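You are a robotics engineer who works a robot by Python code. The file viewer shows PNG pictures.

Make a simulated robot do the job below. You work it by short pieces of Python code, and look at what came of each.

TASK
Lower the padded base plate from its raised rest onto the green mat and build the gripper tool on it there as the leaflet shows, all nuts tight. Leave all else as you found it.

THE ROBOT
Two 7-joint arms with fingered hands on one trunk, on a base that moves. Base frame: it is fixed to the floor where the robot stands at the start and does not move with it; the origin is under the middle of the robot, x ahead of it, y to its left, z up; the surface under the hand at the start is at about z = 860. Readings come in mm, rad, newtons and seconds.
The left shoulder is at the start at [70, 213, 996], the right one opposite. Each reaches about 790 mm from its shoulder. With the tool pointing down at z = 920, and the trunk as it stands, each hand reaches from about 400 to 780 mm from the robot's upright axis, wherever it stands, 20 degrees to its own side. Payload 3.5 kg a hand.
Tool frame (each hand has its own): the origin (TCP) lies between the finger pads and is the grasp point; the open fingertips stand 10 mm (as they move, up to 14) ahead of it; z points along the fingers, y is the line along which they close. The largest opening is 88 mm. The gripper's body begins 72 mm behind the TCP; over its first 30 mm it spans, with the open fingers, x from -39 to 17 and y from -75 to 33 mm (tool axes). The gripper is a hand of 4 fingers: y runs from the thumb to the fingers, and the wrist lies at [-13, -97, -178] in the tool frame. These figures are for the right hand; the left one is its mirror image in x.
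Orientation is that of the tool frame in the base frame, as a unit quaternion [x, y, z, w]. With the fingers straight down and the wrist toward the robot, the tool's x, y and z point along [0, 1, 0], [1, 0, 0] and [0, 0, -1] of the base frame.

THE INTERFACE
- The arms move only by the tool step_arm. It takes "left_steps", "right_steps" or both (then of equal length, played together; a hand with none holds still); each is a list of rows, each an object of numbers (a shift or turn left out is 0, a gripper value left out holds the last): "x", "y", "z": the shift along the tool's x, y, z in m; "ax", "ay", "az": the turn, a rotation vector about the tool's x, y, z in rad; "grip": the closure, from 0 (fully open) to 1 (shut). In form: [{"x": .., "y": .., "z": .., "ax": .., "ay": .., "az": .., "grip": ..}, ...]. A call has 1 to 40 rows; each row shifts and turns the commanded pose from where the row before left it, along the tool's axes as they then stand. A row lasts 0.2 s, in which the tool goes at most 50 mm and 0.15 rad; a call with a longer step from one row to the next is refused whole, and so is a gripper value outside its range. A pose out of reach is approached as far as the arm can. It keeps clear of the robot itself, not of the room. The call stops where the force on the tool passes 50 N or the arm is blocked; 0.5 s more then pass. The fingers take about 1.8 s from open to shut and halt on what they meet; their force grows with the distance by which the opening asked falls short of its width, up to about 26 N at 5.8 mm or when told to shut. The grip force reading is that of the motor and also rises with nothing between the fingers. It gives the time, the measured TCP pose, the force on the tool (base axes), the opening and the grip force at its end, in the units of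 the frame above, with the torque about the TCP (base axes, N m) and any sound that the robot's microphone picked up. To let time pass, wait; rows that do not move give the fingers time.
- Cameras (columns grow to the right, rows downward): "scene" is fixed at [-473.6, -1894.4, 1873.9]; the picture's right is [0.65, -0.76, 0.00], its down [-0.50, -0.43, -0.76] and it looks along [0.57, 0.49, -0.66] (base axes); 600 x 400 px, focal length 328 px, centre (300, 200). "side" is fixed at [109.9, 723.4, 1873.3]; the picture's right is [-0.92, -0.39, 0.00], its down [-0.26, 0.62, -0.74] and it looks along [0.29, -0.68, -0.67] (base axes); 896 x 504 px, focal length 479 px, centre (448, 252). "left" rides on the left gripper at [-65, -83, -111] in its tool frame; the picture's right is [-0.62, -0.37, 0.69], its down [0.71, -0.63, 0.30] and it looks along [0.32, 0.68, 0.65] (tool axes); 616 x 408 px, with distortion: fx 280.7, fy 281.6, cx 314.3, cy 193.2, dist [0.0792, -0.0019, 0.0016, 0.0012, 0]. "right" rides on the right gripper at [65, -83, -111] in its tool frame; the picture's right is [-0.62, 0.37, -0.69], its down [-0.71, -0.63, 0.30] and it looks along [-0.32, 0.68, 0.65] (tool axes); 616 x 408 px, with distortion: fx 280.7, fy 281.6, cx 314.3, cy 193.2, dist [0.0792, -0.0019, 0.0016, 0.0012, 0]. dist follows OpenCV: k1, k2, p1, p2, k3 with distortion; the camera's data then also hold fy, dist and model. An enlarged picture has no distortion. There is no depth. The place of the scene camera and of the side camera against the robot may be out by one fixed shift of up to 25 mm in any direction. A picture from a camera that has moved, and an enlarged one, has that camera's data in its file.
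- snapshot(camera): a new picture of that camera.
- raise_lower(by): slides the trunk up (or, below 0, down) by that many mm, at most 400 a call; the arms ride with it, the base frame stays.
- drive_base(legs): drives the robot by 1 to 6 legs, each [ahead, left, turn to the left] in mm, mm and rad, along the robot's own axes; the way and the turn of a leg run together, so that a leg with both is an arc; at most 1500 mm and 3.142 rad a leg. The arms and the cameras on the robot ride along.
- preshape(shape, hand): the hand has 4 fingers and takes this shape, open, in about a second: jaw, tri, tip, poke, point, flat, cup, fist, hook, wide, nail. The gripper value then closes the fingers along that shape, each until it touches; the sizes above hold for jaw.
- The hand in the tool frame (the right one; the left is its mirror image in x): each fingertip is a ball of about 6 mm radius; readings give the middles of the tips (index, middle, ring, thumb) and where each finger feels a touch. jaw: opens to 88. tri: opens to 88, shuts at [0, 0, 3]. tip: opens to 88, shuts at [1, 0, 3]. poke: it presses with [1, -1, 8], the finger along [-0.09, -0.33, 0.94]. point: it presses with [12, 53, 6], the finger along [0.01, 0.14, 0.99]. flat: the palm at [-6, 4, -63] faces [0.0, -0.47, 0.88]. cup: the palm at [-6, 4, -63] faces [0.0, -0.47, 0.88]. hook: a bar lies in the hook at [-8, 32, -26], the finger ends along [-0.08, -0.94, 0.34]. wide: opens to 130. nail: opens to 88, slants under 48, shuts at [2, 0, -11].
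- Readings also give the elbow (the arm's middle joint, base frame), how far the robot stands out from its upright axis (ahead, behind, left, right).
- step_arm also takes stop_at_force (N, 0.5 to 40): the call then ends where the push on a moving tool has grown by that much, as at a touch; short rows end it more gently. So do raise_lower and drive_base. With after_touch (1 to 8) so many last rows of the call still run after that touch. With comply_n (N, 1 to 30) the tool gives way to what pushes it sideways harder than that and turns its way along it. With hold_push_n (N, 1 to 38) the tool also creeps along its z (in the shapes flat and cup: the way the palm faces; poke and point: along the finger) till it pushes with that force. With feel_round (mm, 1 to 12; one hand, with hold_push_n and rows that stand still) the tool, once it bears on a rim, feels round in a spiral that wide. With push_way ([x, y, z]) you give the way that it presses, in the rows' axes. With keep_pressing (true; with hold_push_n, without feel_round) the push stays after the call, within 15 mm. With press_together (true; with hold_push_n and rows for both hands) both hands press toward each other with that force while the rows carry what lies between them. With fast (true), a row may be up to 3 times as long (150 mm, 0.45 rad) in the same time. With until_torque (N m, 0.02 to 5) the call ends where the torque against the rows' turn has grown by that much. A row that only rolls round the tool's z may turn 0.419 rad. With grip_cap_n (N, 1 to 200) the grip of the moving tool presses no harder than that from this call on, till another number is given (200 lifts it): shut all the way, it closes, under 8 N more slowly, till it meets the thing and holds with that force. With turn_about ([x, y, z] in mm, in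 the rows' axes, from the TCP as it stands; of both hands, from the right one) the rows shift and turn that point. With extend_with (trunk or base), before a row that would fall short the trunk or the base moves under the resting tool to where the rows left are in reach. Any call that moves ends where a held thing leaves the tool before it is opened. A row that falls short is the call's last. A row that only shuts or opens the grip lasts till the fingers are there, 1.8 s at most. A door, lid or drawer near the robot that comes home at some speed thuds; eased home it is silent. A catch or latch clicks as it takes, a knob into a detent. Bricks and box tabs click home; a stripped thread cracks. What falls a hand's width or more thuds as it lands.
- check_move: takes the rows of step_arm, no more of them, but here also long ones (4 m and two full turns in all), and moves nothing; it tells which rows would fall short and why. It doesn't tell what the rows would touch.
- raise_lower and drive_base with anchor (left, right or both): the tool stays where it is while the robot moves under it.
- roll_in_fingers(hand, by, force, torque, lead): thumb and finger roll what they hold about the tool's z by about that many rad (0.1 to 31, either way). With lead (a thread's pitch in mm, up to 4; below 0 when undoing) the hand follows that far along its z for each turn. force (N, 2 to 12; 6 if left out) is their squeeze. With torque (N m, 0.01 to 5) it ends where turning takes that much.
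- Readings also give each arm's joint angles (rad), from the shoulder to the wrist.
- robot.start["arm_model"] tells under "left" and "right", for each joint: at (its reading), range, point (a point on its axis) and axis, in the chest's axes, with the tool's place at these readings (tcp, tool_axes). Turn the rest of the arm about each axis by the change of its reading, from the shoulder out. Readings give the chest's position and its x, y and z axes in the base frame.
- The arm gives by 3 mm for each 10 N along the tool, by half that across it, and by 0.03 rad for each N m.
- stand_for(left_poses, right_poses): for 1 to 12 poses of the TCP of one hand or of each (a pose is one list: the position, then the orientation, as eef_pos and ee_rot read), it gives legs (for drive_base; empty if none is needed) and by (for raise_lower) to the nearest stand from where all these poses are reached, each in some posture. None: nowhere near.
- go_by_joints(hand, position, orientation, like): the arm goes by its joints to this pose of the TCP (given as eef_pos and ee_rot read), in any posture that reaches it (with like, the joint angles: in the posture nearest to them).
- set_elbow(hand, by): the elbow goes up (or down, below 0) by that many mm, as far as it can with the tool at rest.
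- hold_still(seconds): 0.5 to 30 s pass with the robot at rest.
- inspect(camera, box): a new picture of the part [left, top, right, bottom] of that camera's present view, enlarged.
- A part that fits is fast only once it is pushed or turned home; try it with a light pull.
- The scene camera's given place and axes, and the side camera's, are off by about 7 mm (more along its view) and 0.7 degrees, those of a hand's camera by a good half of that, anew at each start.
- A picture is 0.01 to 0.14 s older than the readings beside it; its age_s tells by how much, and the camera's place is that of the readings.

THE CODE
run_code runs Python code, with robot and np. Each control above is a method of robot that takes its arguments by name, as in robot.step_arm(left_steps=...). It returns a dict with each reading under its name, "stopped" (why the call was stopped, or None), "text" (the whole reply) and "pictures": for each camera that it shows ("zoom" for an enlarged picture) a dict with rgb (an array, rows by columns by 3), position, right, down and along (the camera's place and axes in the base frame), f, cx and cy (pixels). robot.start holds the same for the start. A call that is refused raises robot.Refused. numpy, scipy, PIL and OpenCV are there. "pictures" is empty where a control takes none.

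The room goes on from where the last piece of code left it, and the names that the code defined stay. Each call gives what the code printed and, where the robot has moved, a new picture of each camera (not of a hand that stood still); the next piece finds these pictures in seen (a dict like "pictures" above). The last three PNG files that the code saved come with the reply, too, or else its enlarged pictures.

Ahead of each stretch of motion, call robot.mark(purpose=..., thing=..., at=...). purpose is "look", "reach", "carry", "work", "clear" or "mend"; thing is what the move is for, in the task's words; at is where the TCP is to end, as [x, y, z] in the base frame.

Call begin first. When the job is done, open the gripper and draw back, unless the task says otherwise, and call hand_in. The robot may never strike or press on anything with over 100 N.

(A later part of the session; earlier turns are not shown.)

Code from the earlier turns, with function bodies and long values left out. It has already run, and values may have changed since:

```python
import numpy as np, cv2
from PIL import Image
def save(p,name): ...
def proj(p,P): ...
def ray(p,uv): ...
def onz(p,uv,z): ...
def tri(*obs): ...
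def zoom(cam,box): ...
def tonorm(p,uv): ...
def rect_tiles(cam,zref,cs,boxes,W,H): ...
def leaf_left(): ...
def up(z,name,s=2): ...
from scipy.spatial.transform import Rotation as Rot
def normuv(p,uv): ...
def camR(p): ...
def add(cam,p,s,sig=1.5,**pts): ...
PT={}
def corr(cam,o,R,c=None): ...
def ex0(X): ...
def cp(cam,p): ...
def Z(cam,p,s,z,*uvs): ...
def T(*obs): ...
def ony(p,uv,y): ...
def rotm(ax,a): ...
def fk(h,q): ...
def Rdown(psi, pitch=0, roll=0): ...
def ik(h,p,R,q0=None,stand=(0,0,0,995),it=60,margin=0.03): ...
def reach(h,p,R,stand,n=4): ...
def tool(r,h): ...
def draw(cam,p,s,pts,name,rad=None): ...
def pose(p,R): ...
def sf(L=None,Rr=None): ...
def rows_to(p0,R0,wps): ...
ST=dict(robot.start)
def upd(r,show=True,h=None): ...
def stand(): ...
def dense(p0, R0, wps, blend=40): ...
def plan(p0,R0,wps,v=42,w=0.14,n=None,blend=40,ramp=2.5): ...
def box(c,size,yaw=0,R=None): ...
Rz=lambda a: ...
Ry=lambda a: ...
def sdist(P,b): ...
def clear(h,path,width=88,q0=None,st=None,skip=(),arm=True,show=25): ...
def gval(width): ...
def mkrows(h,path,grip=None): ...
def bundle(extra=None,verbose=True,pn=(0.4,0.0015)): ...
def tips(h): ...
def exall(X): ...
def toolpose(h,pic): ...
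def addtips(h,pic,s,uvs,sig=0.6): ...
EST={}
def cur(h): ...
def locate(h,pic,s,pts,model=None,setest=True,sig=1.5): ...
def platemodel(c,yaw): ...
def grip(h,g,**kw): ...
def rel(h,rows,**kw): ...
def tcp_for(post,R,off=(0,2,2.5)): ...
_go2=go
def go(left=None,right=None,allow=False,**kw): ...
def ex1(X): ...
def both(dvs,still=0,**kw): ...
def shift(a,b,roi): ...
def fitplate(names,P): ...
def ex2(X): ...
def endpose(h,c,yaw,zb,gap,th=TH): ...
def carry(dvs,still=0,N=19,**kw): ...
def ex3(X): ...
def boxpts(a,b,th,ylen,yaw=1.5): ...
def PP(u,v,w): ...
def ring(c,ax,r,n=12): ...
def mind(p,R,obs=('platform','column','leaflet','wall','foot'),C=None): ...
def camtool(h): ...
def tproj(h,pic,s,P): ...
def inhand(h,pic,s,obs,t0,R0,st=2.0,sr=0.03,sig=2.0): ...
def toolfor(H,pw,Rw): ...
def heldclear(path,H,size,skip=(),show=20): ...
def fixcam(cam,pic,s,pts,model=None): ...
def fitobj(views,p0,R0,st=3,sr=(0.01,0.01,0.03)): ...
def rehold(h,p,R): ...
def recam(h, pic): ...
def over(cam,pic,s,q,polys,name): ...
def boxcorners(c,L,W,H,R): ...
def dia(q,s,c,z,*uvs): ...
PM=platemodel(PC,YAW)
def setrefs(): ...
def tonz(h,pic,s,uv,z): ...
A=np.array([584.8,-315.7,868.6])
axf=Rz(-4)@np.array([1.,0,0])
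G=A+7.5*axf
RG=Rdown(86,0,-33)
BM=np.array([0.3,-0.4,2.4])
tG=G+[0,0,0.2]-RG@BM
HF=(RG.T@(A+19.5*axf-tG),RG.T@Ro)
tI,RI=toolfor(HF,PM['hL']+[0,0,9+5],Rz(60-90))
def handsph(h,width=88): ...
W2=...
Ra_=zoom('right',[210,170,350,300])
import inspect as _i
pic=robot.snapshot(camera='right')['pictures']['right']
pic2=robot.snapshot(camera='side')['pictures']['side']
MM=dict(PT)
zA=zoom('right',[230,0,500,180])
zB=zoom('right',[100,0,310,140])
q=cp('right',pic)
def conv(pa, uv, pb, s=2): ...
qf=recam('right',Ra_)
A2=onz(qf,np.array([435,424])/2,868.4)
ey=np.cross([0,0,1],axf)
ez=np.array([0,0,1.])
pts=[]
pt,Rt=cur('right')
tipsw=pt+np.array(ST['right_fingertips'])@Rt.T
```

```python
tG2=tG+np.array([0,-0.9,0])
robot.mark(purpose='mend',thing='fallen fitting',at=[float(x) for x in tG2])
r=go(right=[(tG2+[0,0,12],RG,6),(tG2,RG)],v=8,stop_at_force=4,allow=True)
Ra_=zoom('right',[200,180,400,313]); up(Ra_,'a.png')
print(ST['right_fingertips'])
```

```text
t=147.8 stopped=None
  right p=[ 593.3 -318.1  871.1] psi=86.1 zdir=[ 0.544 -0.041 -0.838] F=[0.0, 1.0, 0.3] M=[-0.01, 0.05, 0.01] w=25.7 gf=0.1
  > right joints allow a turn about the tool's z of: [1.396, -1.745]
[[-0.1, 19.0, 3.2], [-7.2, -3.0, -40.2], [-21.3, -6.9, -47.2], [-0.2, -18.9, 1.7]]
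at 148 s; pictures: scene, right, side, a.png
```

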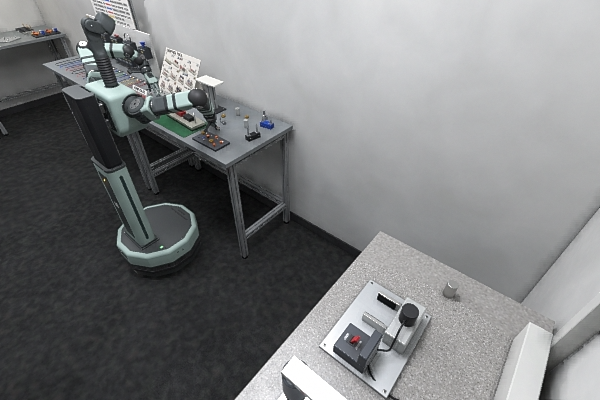

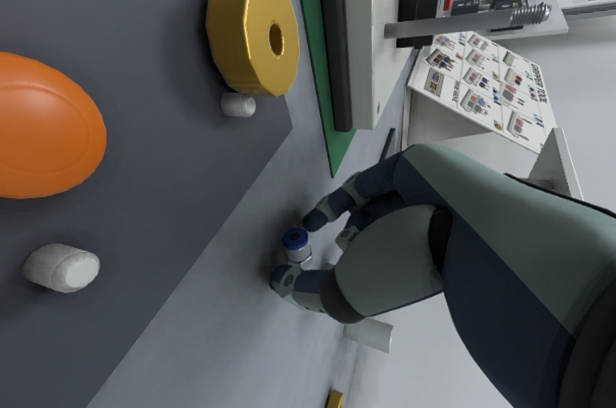

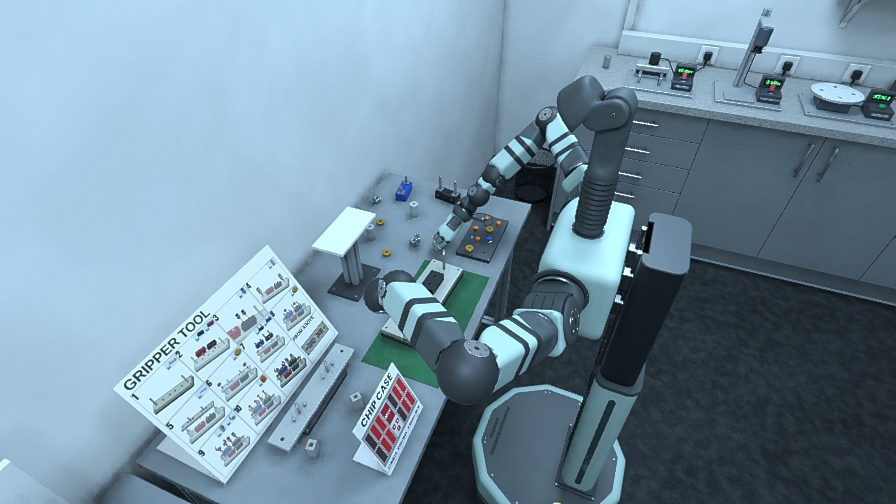

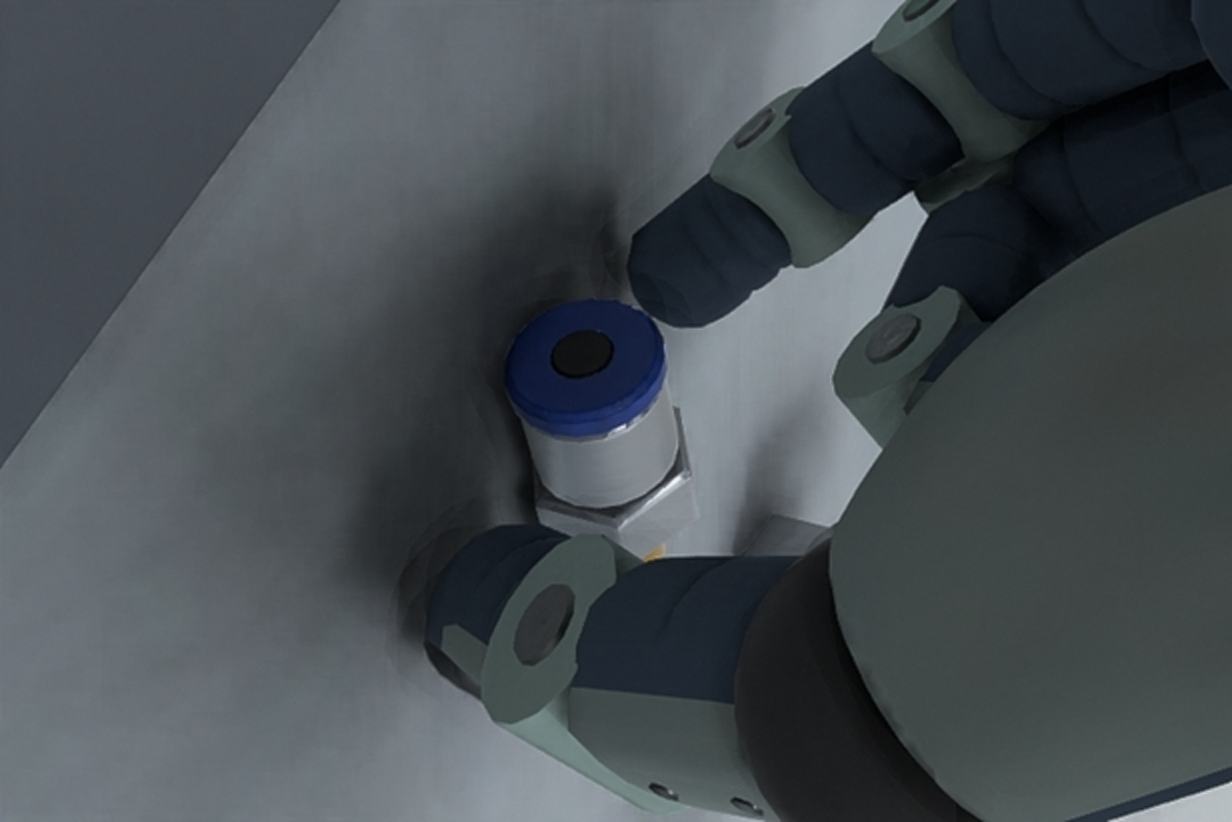

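```python
qf=recam('right',Ra_)
A3=onz(qf,np.array([583,353])/2,868.4); print(A3.round(1), 'vs',A2.round(1))
pts=[]
for s_,r_ in [(0,6.7),(13,6.25),(28.5,3)]:
    pts.append(np.array([A2+axf*s_+ez*(0.015*s_)+r_*(ey*np.cos(t)+ez*np.sin(t)) for t in np.linspace(0,2*np.pi,24,endpoint=False)]))
pt,Rt=cur('right')
tipsw=pt+np.array(ST['right_fingertips'])@Rt.T
over('right',Ra_,2,qf,pts+[tipsw],'a.png')
zA=zoom('right',[290,0,560,180]); up(zA,'b.png')
for nme in ['m_BR','p_BR','postR']: print(nme,(proj(recam('right',zA),MM[nme])*2).round(0))
```

```text
[ 582.9 -317.6  868.4] vs [ 584.8 -316.6  868.4]
m_BR [214. 812.]
p_BR [424. 484.]
postR [1149.   90.]
at 148 s; pictures: a.png, b.png
```

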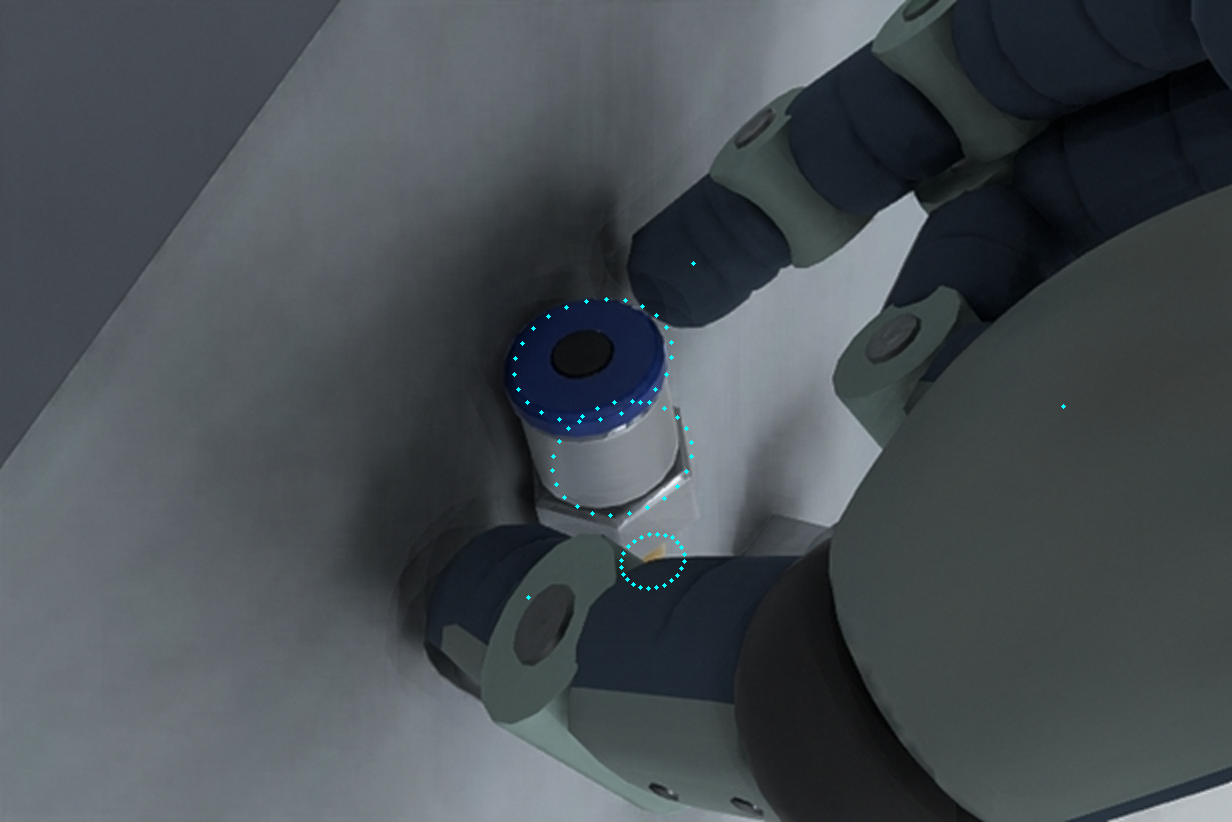

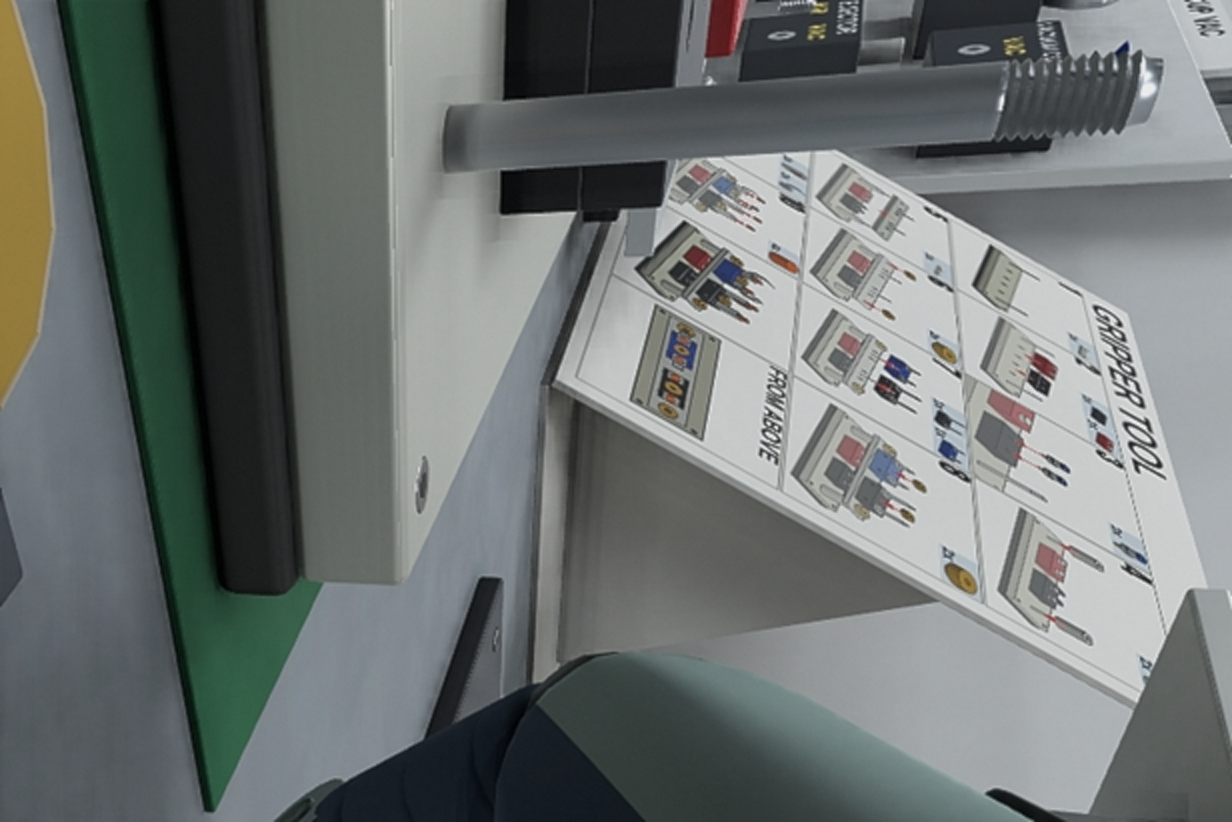

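```python
pt,Rt=cur('right')
d=Rt.T@np.array([-0.5,0,-0.8])/1000
r=rel('right',[dict(x=d[0],y=d[1],z=d[2]),dict(grip=1.0)],grip_cap_n=4.5)
print(ST['right_fingertips'])
Rb_=zoom('right',[230,190,380,290]); up(Rb_,'a.png')
```

```text
t=149.4 stopped=None
  right p=[ 592.9 -318.5  870.6] psi=86.0 zdir=[ 0.544 -0.04  -0.838] F=[0.1, 0.2, 2.1] M=[0.02, -0.01, 0.01] w=7.5 gf=3.1
  > right_touch: [[2.2, 6.7, 5.7], -, -, [0.9, -7.7, 2.6]]
  > right joints allow a turn about the tool's z of: [1.396, -1.745]
[[1.0, 9.6, 4.5], [-7.4, -3.1, -43.9], [-21.5, -6.7, -49.9], [0.2, -13.0, 3.3]]
at 149 s; pictures: scene, right, side, a.png
```

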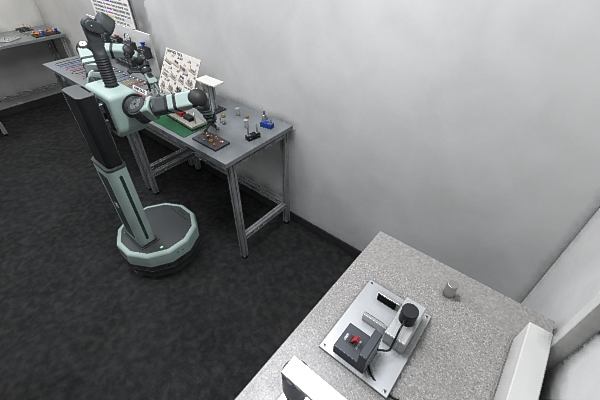

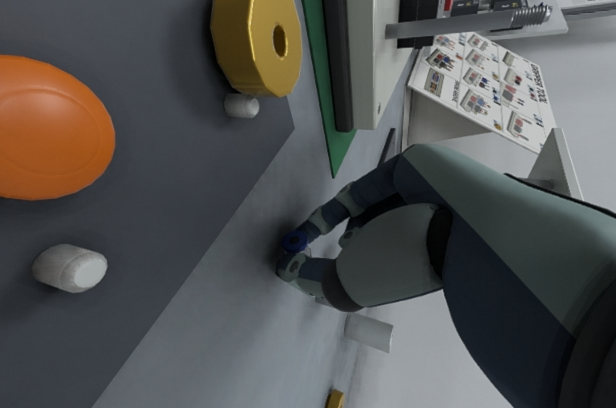

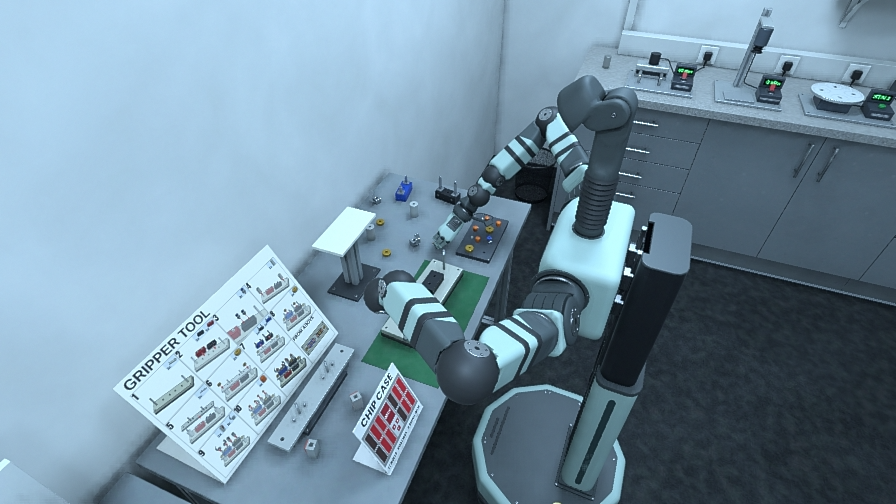

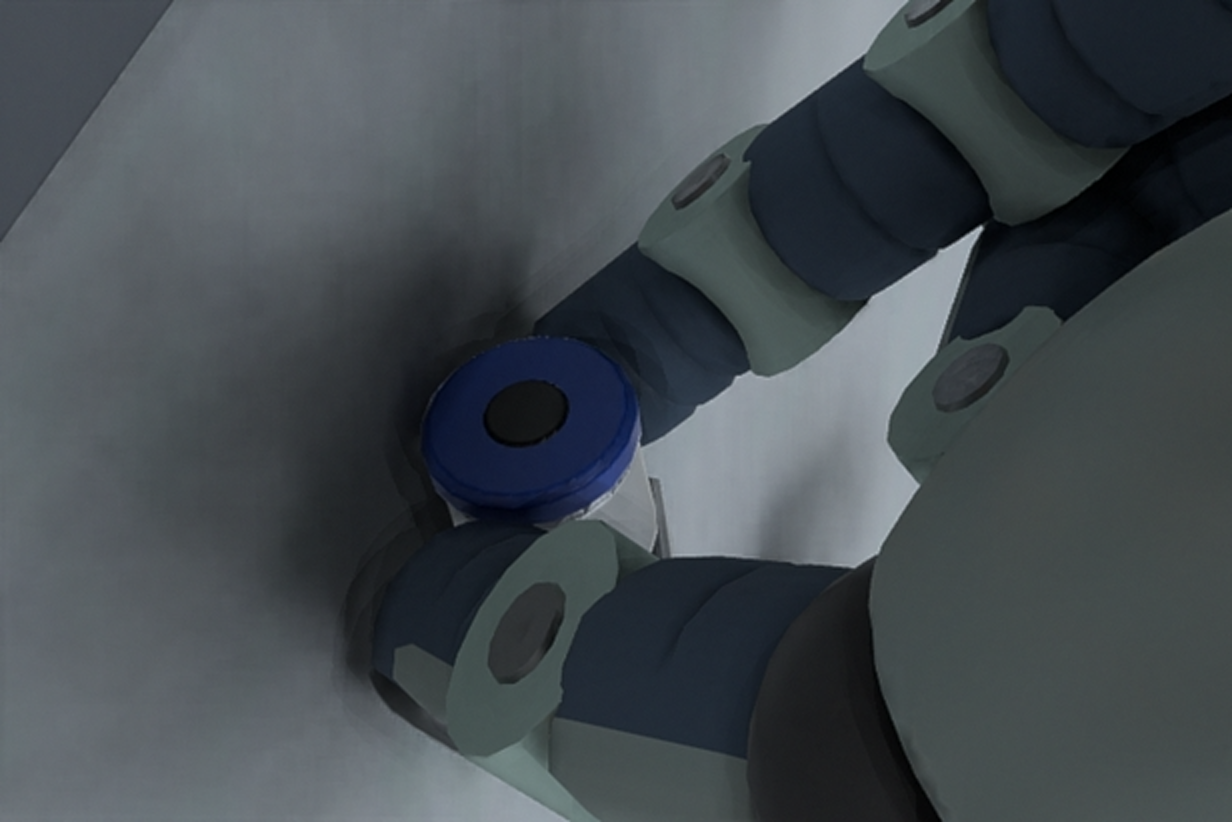

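```python
pt,Rt=cur('right')
robot.mark(purpose='carry',thing='first fitting',at=[float(x) for x in tI])
r=go(right=[(pt+[0,0,10],Rt,5),(W2[0][0],W2[0][1])],v=8,w=0.06)
print(ST['right_fingertips'])
Rb_=zoom('right',[230,190,380,290]); up(Rb_,'a.png')
```

```text
t=151.1 stopped=None
  right p=[ 597.  -312.6  901.4] psi=86.1 zdir=[ 0.38  -0.03  -0.925] F=[-0.3, -0.4, 0.7] M=[-0.03, -0.01, -0.01] w=8.1 gf=3.1
  > right_touch: [[1.3, 4.8, 3.6], -, -, [1.3, -7.6, 2.5]]
  > right joints allow a turn about the tool's z of: [1.222, -1.745]
[[1.1, 9.2, 3.1], [-6.5, -2.9, -44.9], [-21.3, -5.1, -50.6], [0.3, -11.9, 3.5]]
at 151 s; pictures: scene, right, side, a.png
```

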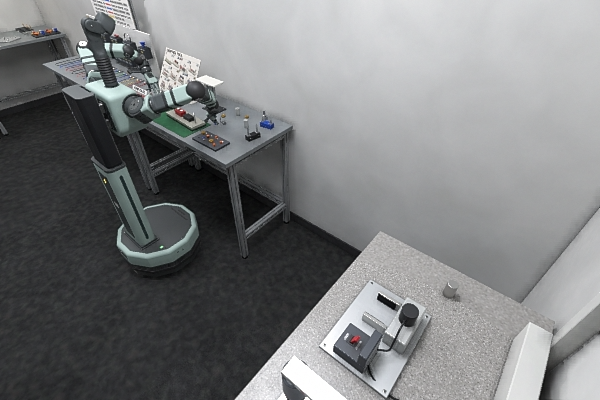

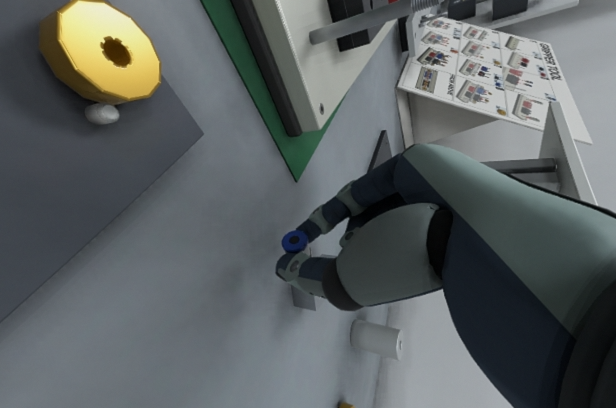

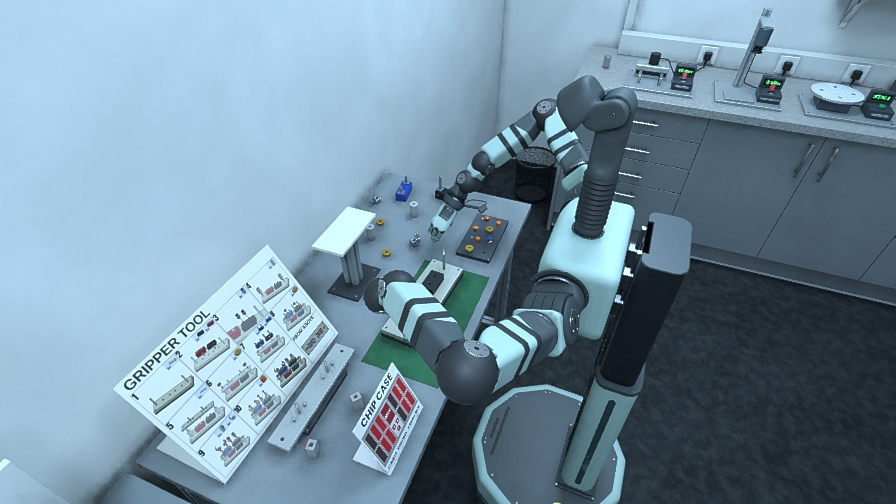

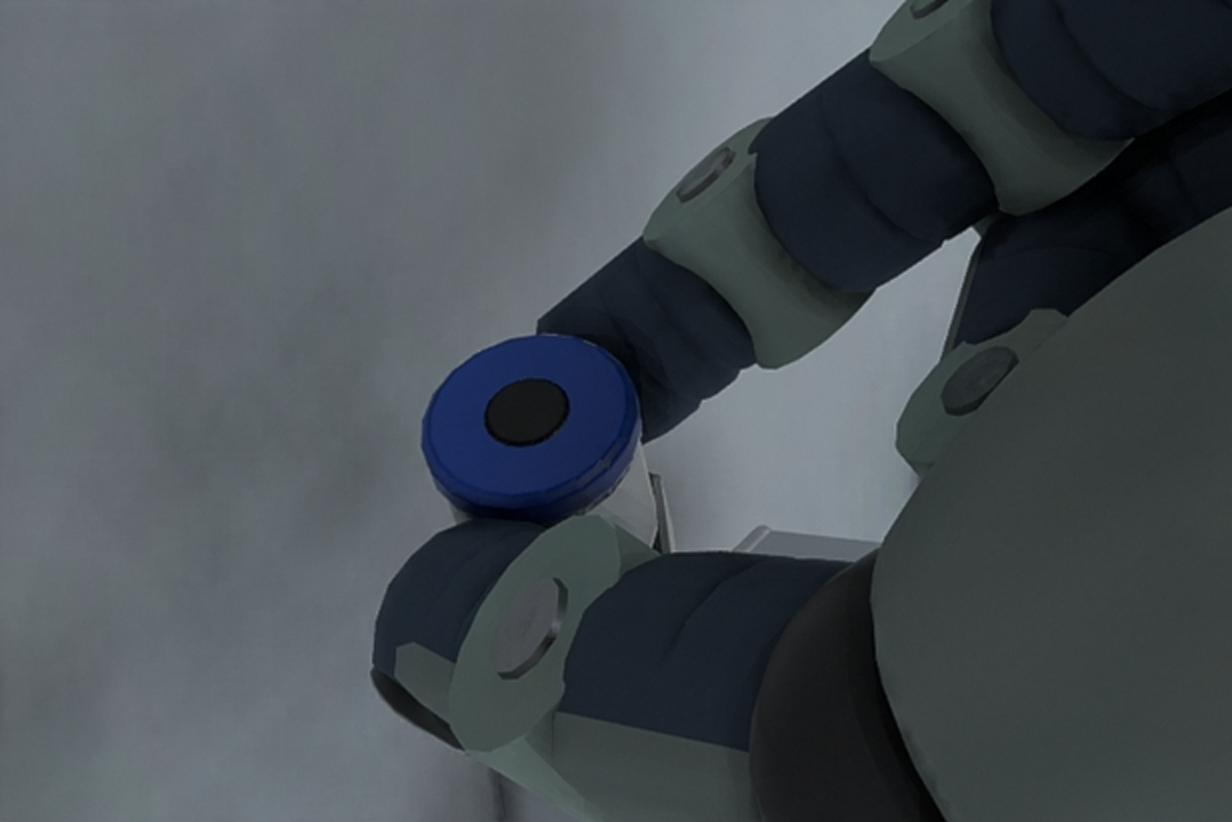

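```python
path=W2[1:]
r=go(right=path,v=14,w=0.08)
print(ST['right_fingertips'])
Rb_=zoom('right',[230,190,380,290]); up(Rb_,'a.png')
pl_=robot.snapshot(camera='left')['pictures']['left']; uv=proj(cp('left',pl_),PM['hL']+[0,0,12]); print(uv)
La_=zoom('left',[uv[0]-52,uv[1]-35,uv[0]+52,uv[1]+35]); up(La_,'b.png')
uv=proj(cp('side',seen['side']),PM['hL']+[0,0,12])
Sa_=zoom('side',[uv[0]-75,uv[1]-42,uv[0]+75,uv[1]+42]); up(Sa_,'c.png',1.5)
```

```text
t=156.1 stopped=None
  right p=[ 532.  -113.2  940.4] psi=60.0 zdir=[-0.726  0.42  -0.544] F=[-0.1, 0.7, -1.0] M=[0.0, -0.02, 0.0] w=9.3 gf=3.1
  > right_touch: [[1.2, 6.1, 3.8], -, -, [0.8, -6.7, 2.3]]
  > right joints allow a turn about the tool's z of: [2.094, -0.873]
[[0.8, 9.5, 4.8], [-6.5, -2.9, -44.9], [-21.3, -5.1, -50.6], [-0.1, -12.2, 2.0]]
[271.20341305 177.15789623]
at 156 s; pictures: scene, right, side, a.png, b.png, c.png
```

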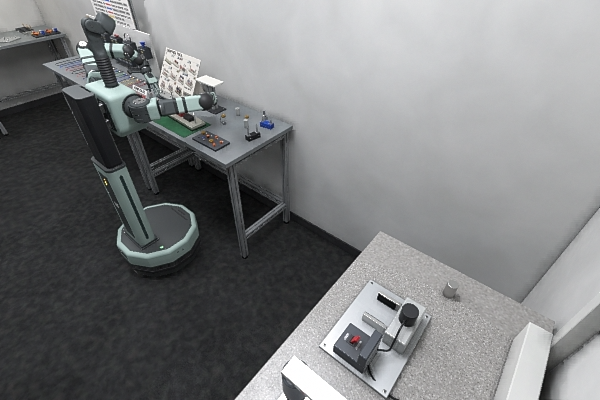

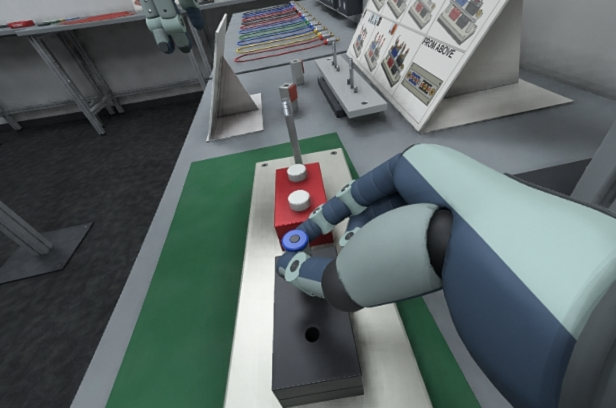

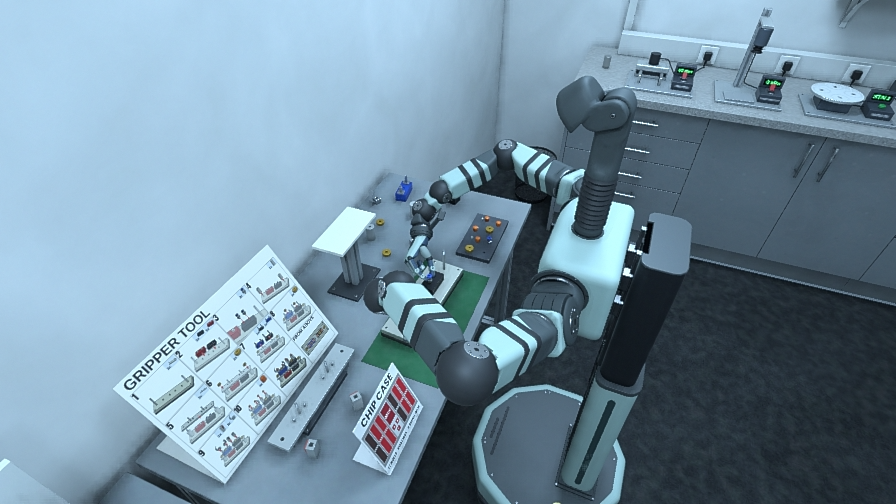

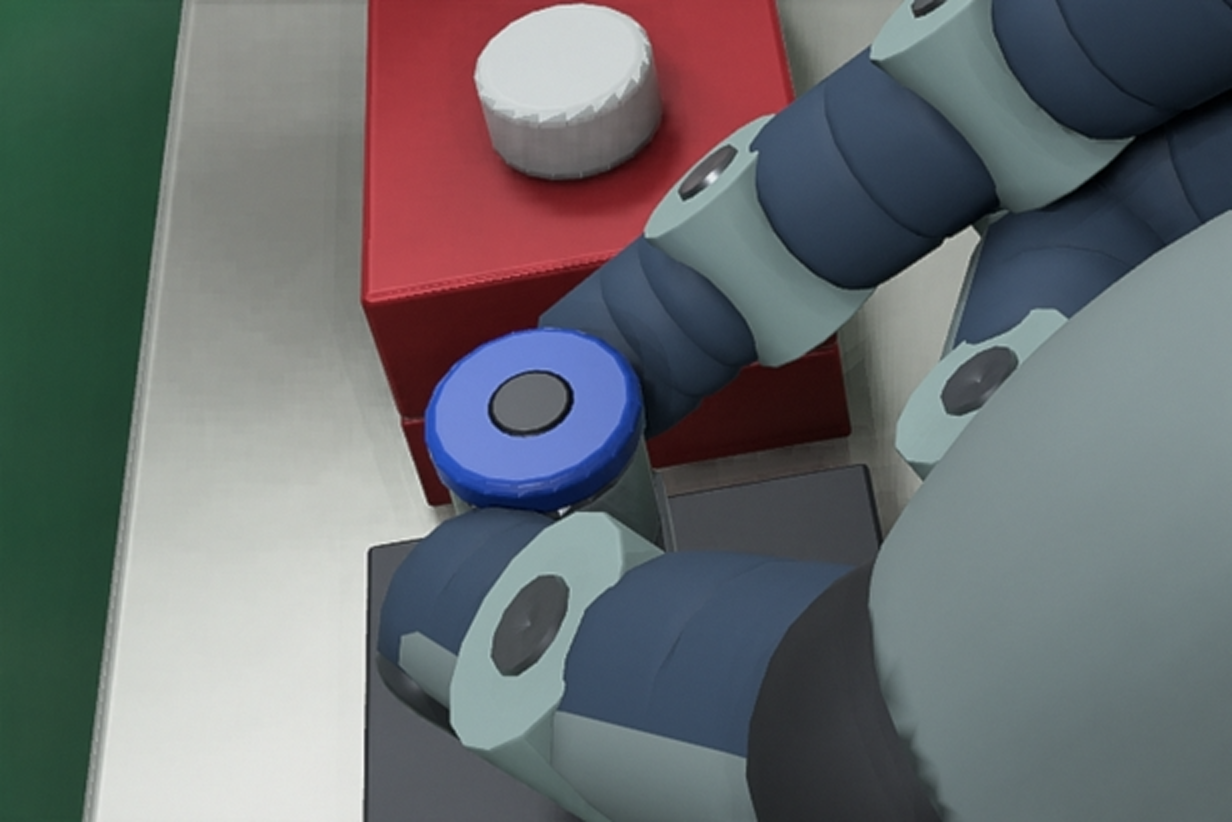

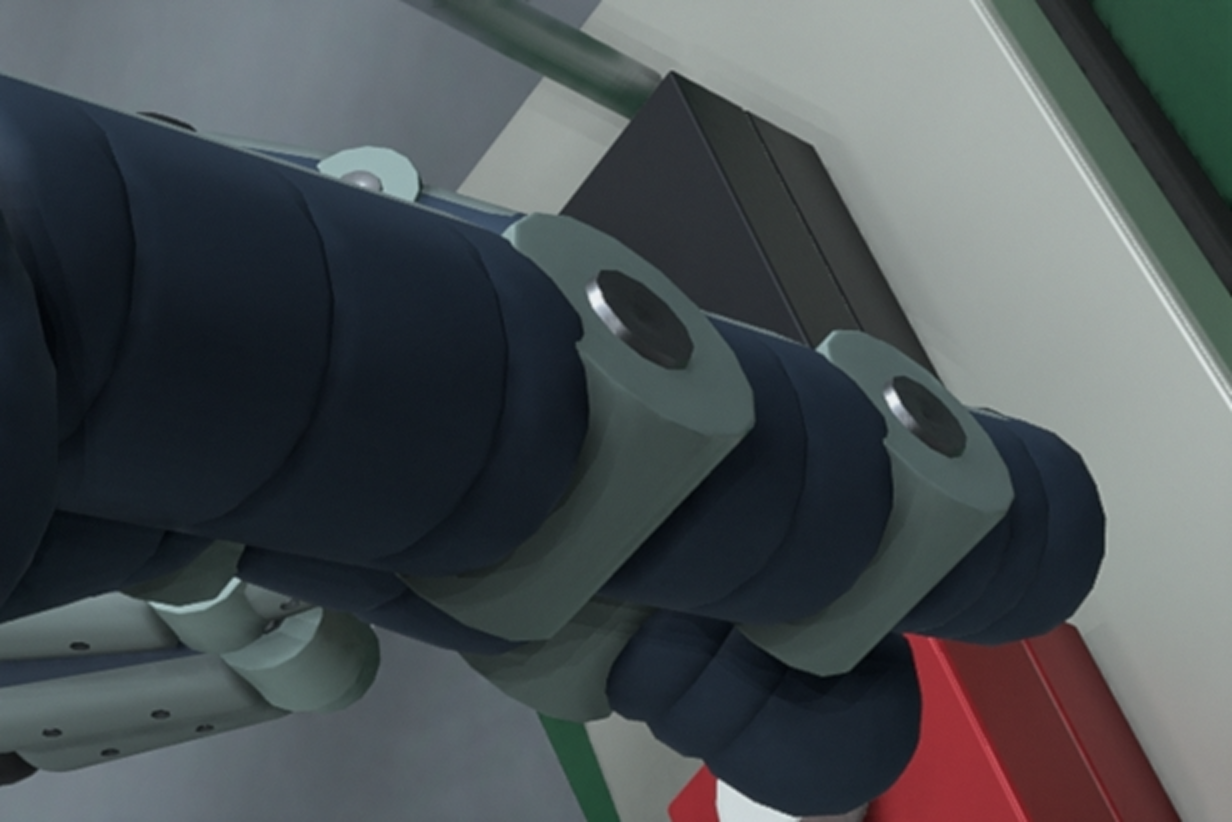

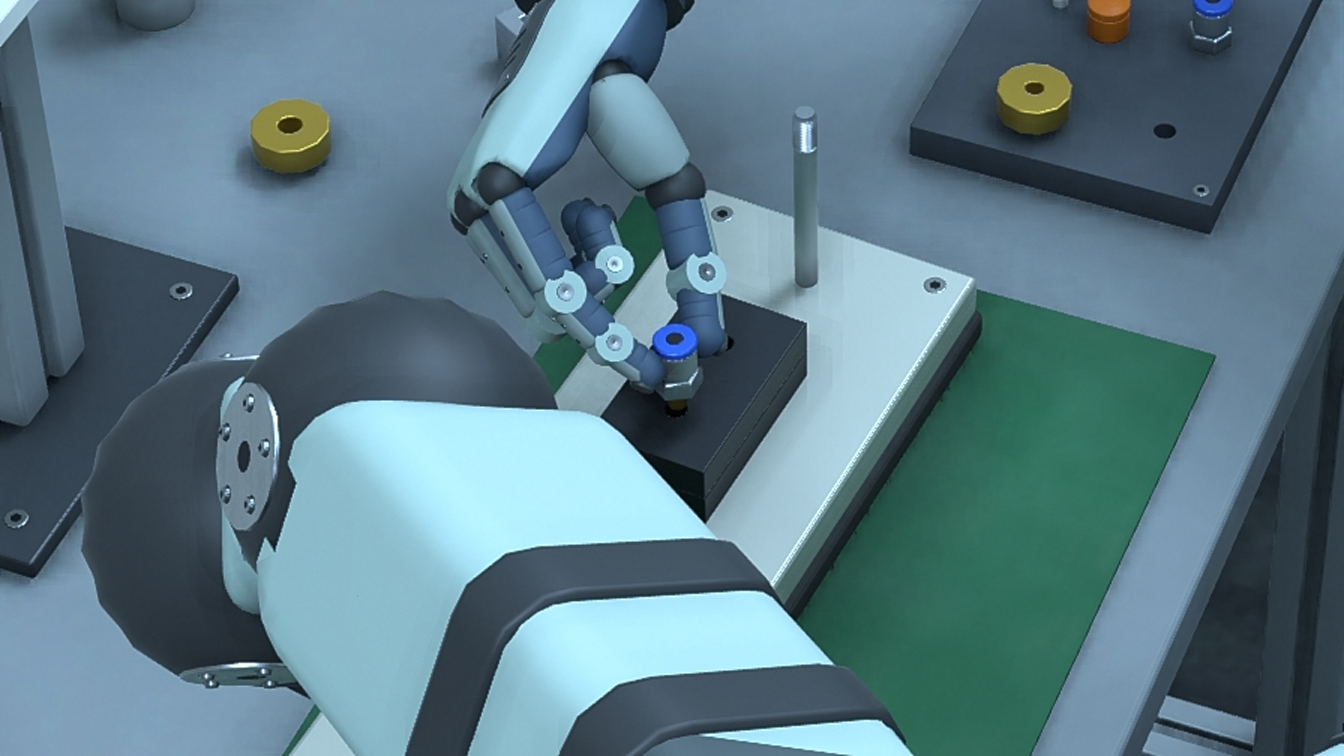

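```python
def crop(pic,c,half,k,name,pts=None,q=None):
    # digital crop about pixel c (native), enlarged k times; returns function mapping shown px -> native px
    x0,y0=int(c[0]-half[0]),int(c[1]-half[1])
    M_=np.array([[k,0,-k*x0],[0,k,-k*y0]],float)
    im=cv2.warpAffine(pic['rgb'],M_,(int(2*half[0]*k),int(2*half[1]*k)),flags=cv2.INTER_CUBIC)
    if pts is not None:
        for a in (np.atleast_2d(proj(q,np.array(pts)))-[x0,y0])*k: cv2.circle(im,(int(round(a[0])),int(round(a[1]))),2,(255,255,0),-1)
    Image.fromarray(im).save(name)
    return lambda u,v:(x0+u/k,y0+v/k)
fS=crop(Sa_,(455,260),(100,75),6,'a.png')
Rc_=zoom('right',[240,150,400,408]); up(Rc_,'b.png'); print(Rc_['rgb'].shape)
uv=proj(cp('scene',seen['scene']),PM['hL']+[0,0,12])
Da_=zoom('scene',[uv[0]-50,uv[1]-33,uv[0]+50,uv[1]+33]); fD=crop(Da_,(300,200),(75,50),8,'c.png')
```

```text
(411, 616, 3)
at 156 s; pictures: a.png, b.png, c.png
```

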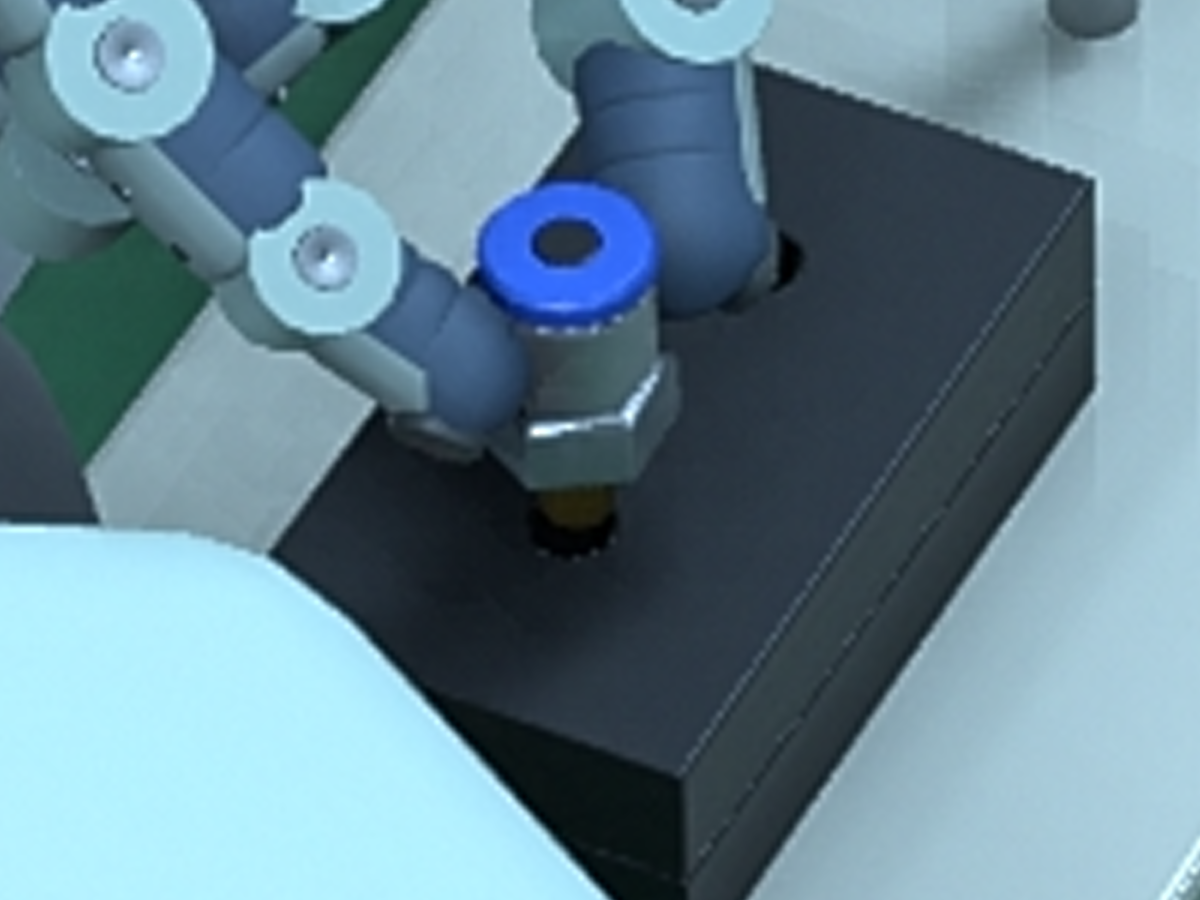

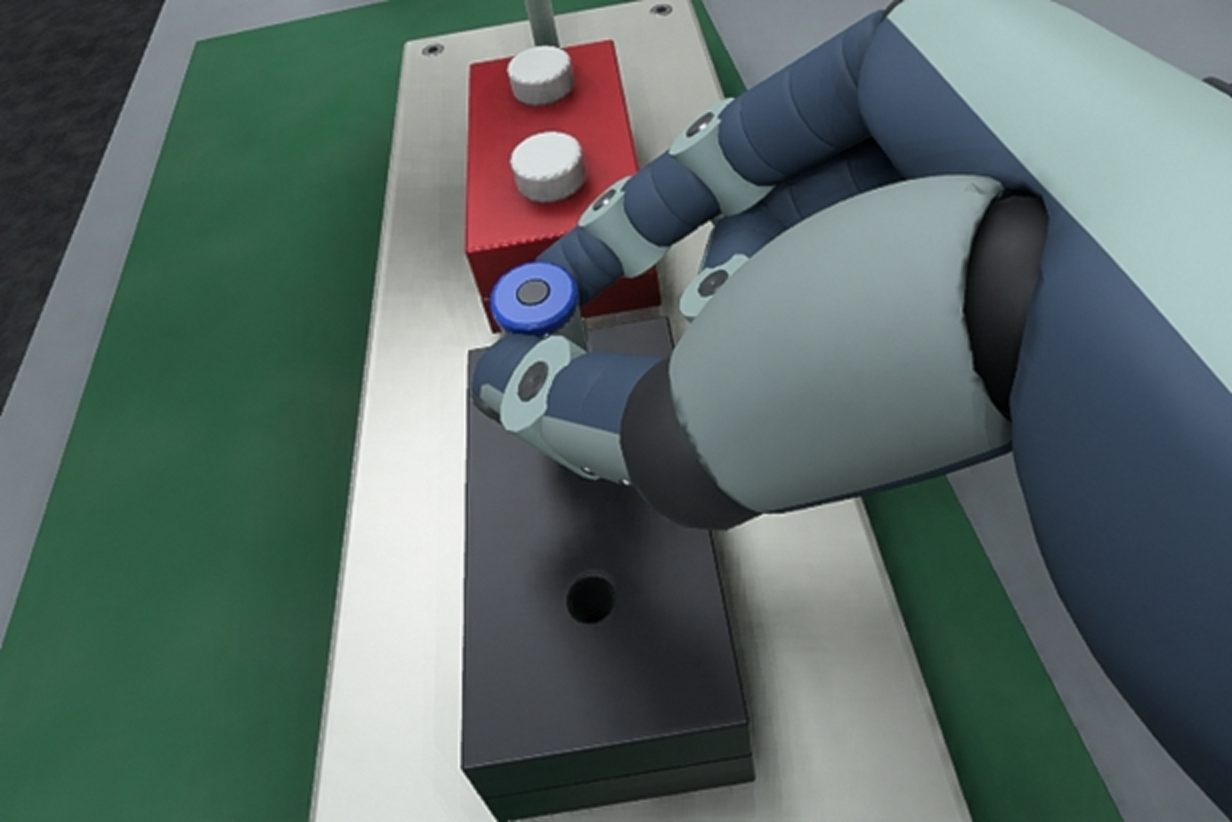

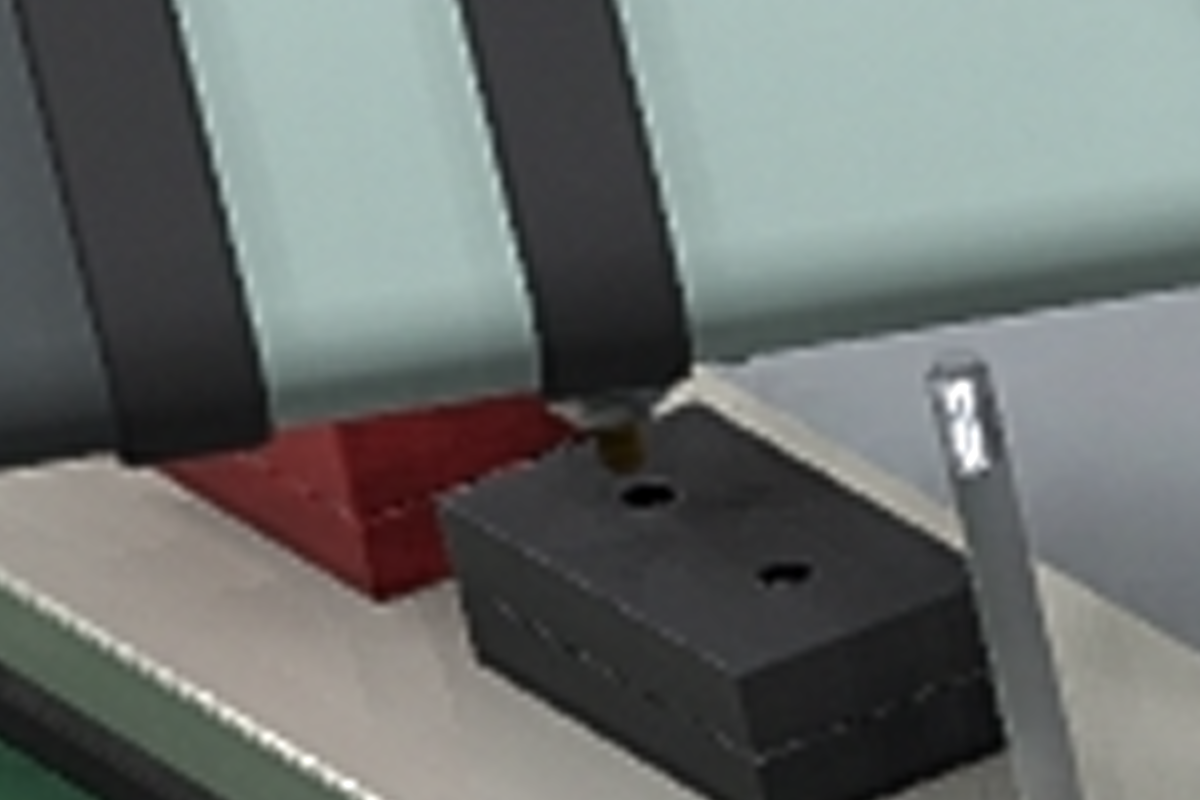

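```python
def anchor(cam,pic,uv,P):
    # calibrated camera turned slightly so that point P projects to native pixel uv
    q=cp(cam,pic); R=camR(q); d0=R@np.r_[normuv(q,np.array(uv,float)),1]; d0/=np.linalg.norm(d0); d1=np.array(P)-q['position']; d1/=np.linalg.norm(d1)
    dR=Rot.from_rotvec(np.cross(d0,d1)).as_matrix(); q['right'],q['down'],q['along']=(dR@R).T; return q
qS=anchor('side',Sa_,fS(573,524),PM['hL']); qD=anchor('scene',Da_,fD(648,494),PM['hL'])
tipw=tri((qS,np.array(fS(577,505))),(qD,np.array(fD(625,464)))); print(tipw)
qq=locate('right',Rc_,2,{'p_FL':(432,49),'p_BL':(660,9),'hR':(590,597),'bNRt':(463,769),'bFRt':(747,721),'bNLt':(469,351),'bFLt':(668,318),'rNRt':(467,251)},model=PM)
colw=tri((qS,np.array(fS(567,242))),(qq,np.array([533,291])/2)); print(colw)
print(PM['hL'])
```

```text
(array([ 527.6, -111.7,  918.4]), [np.float64(0.0), np.float64(0.0)])
right shift [ 0.3  0.2 -0.9] [-0.08 -0.04 -0.03] res 3.0 tool [ 531.  -112.6  941.2] reading [532.0, -113.2, 940.4]
(array([ 527.6, -111.8,  947.2]), [np.float64(0.0), np.float64(0.0)])
[ 528.89113525 -113.38369881  914.2       ]
at 156 s; pictures: none, as the robot has not moved
```

```python
pt,Rt=cur('right'); dl=np.array([1.3,-1.65,0])
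r=go(right=[(pt+dl+[0,0,-1.5],Rt,0.5),(pt+dl+[0,0,-13.8],Rt)],v=2.2,stop_at_force=3.5,allow=True)
print(ST['right_fingertips'])
uv=proj(cp('side',seen['side']),PM['hL']+[0,0,12])
Sa_=zoom('side',[uv[0]-75,uv[1]-42,uv[0]+75,uv[1]+42]); fS=crop(Sa_,(455,260),(100,75),6,'a.png')
uv=proj(cp('scene',seen['scene']),PM['hL']+[0,0,12])
Da_=zoom('scene',[uv[0]-50,uv[1]-33,uv[0]+50,uv[1]+33]); fD=crop(Da_,(300,200),(75,50),8,'c.png')
```

```text
t=158.7 stopped=None
  right p=[ 532.4 -116.6  928. ] psi=60.0 zdir=[-0.726  0.42  -0.544] F=[-0.1, 1.6, 0.7] M=[0.03, -0.06, -0.01] w=9.4 gf=3.0
  > right_touch: [[1.0, 5.8, 3.9], -, -, [1.2, -7.3, 3.4]]
  > right joints allow a turn about the tool's z of: [2.094, -0.698]
[[0.8, 9.5, 4.8], [-6.5, -2.9, -44.9], [-21.3, -5.1, -50.6], [0.6, -11.4, 1.4]]
at 159 s; pictures: scene, right, side, a.png, c.png
```

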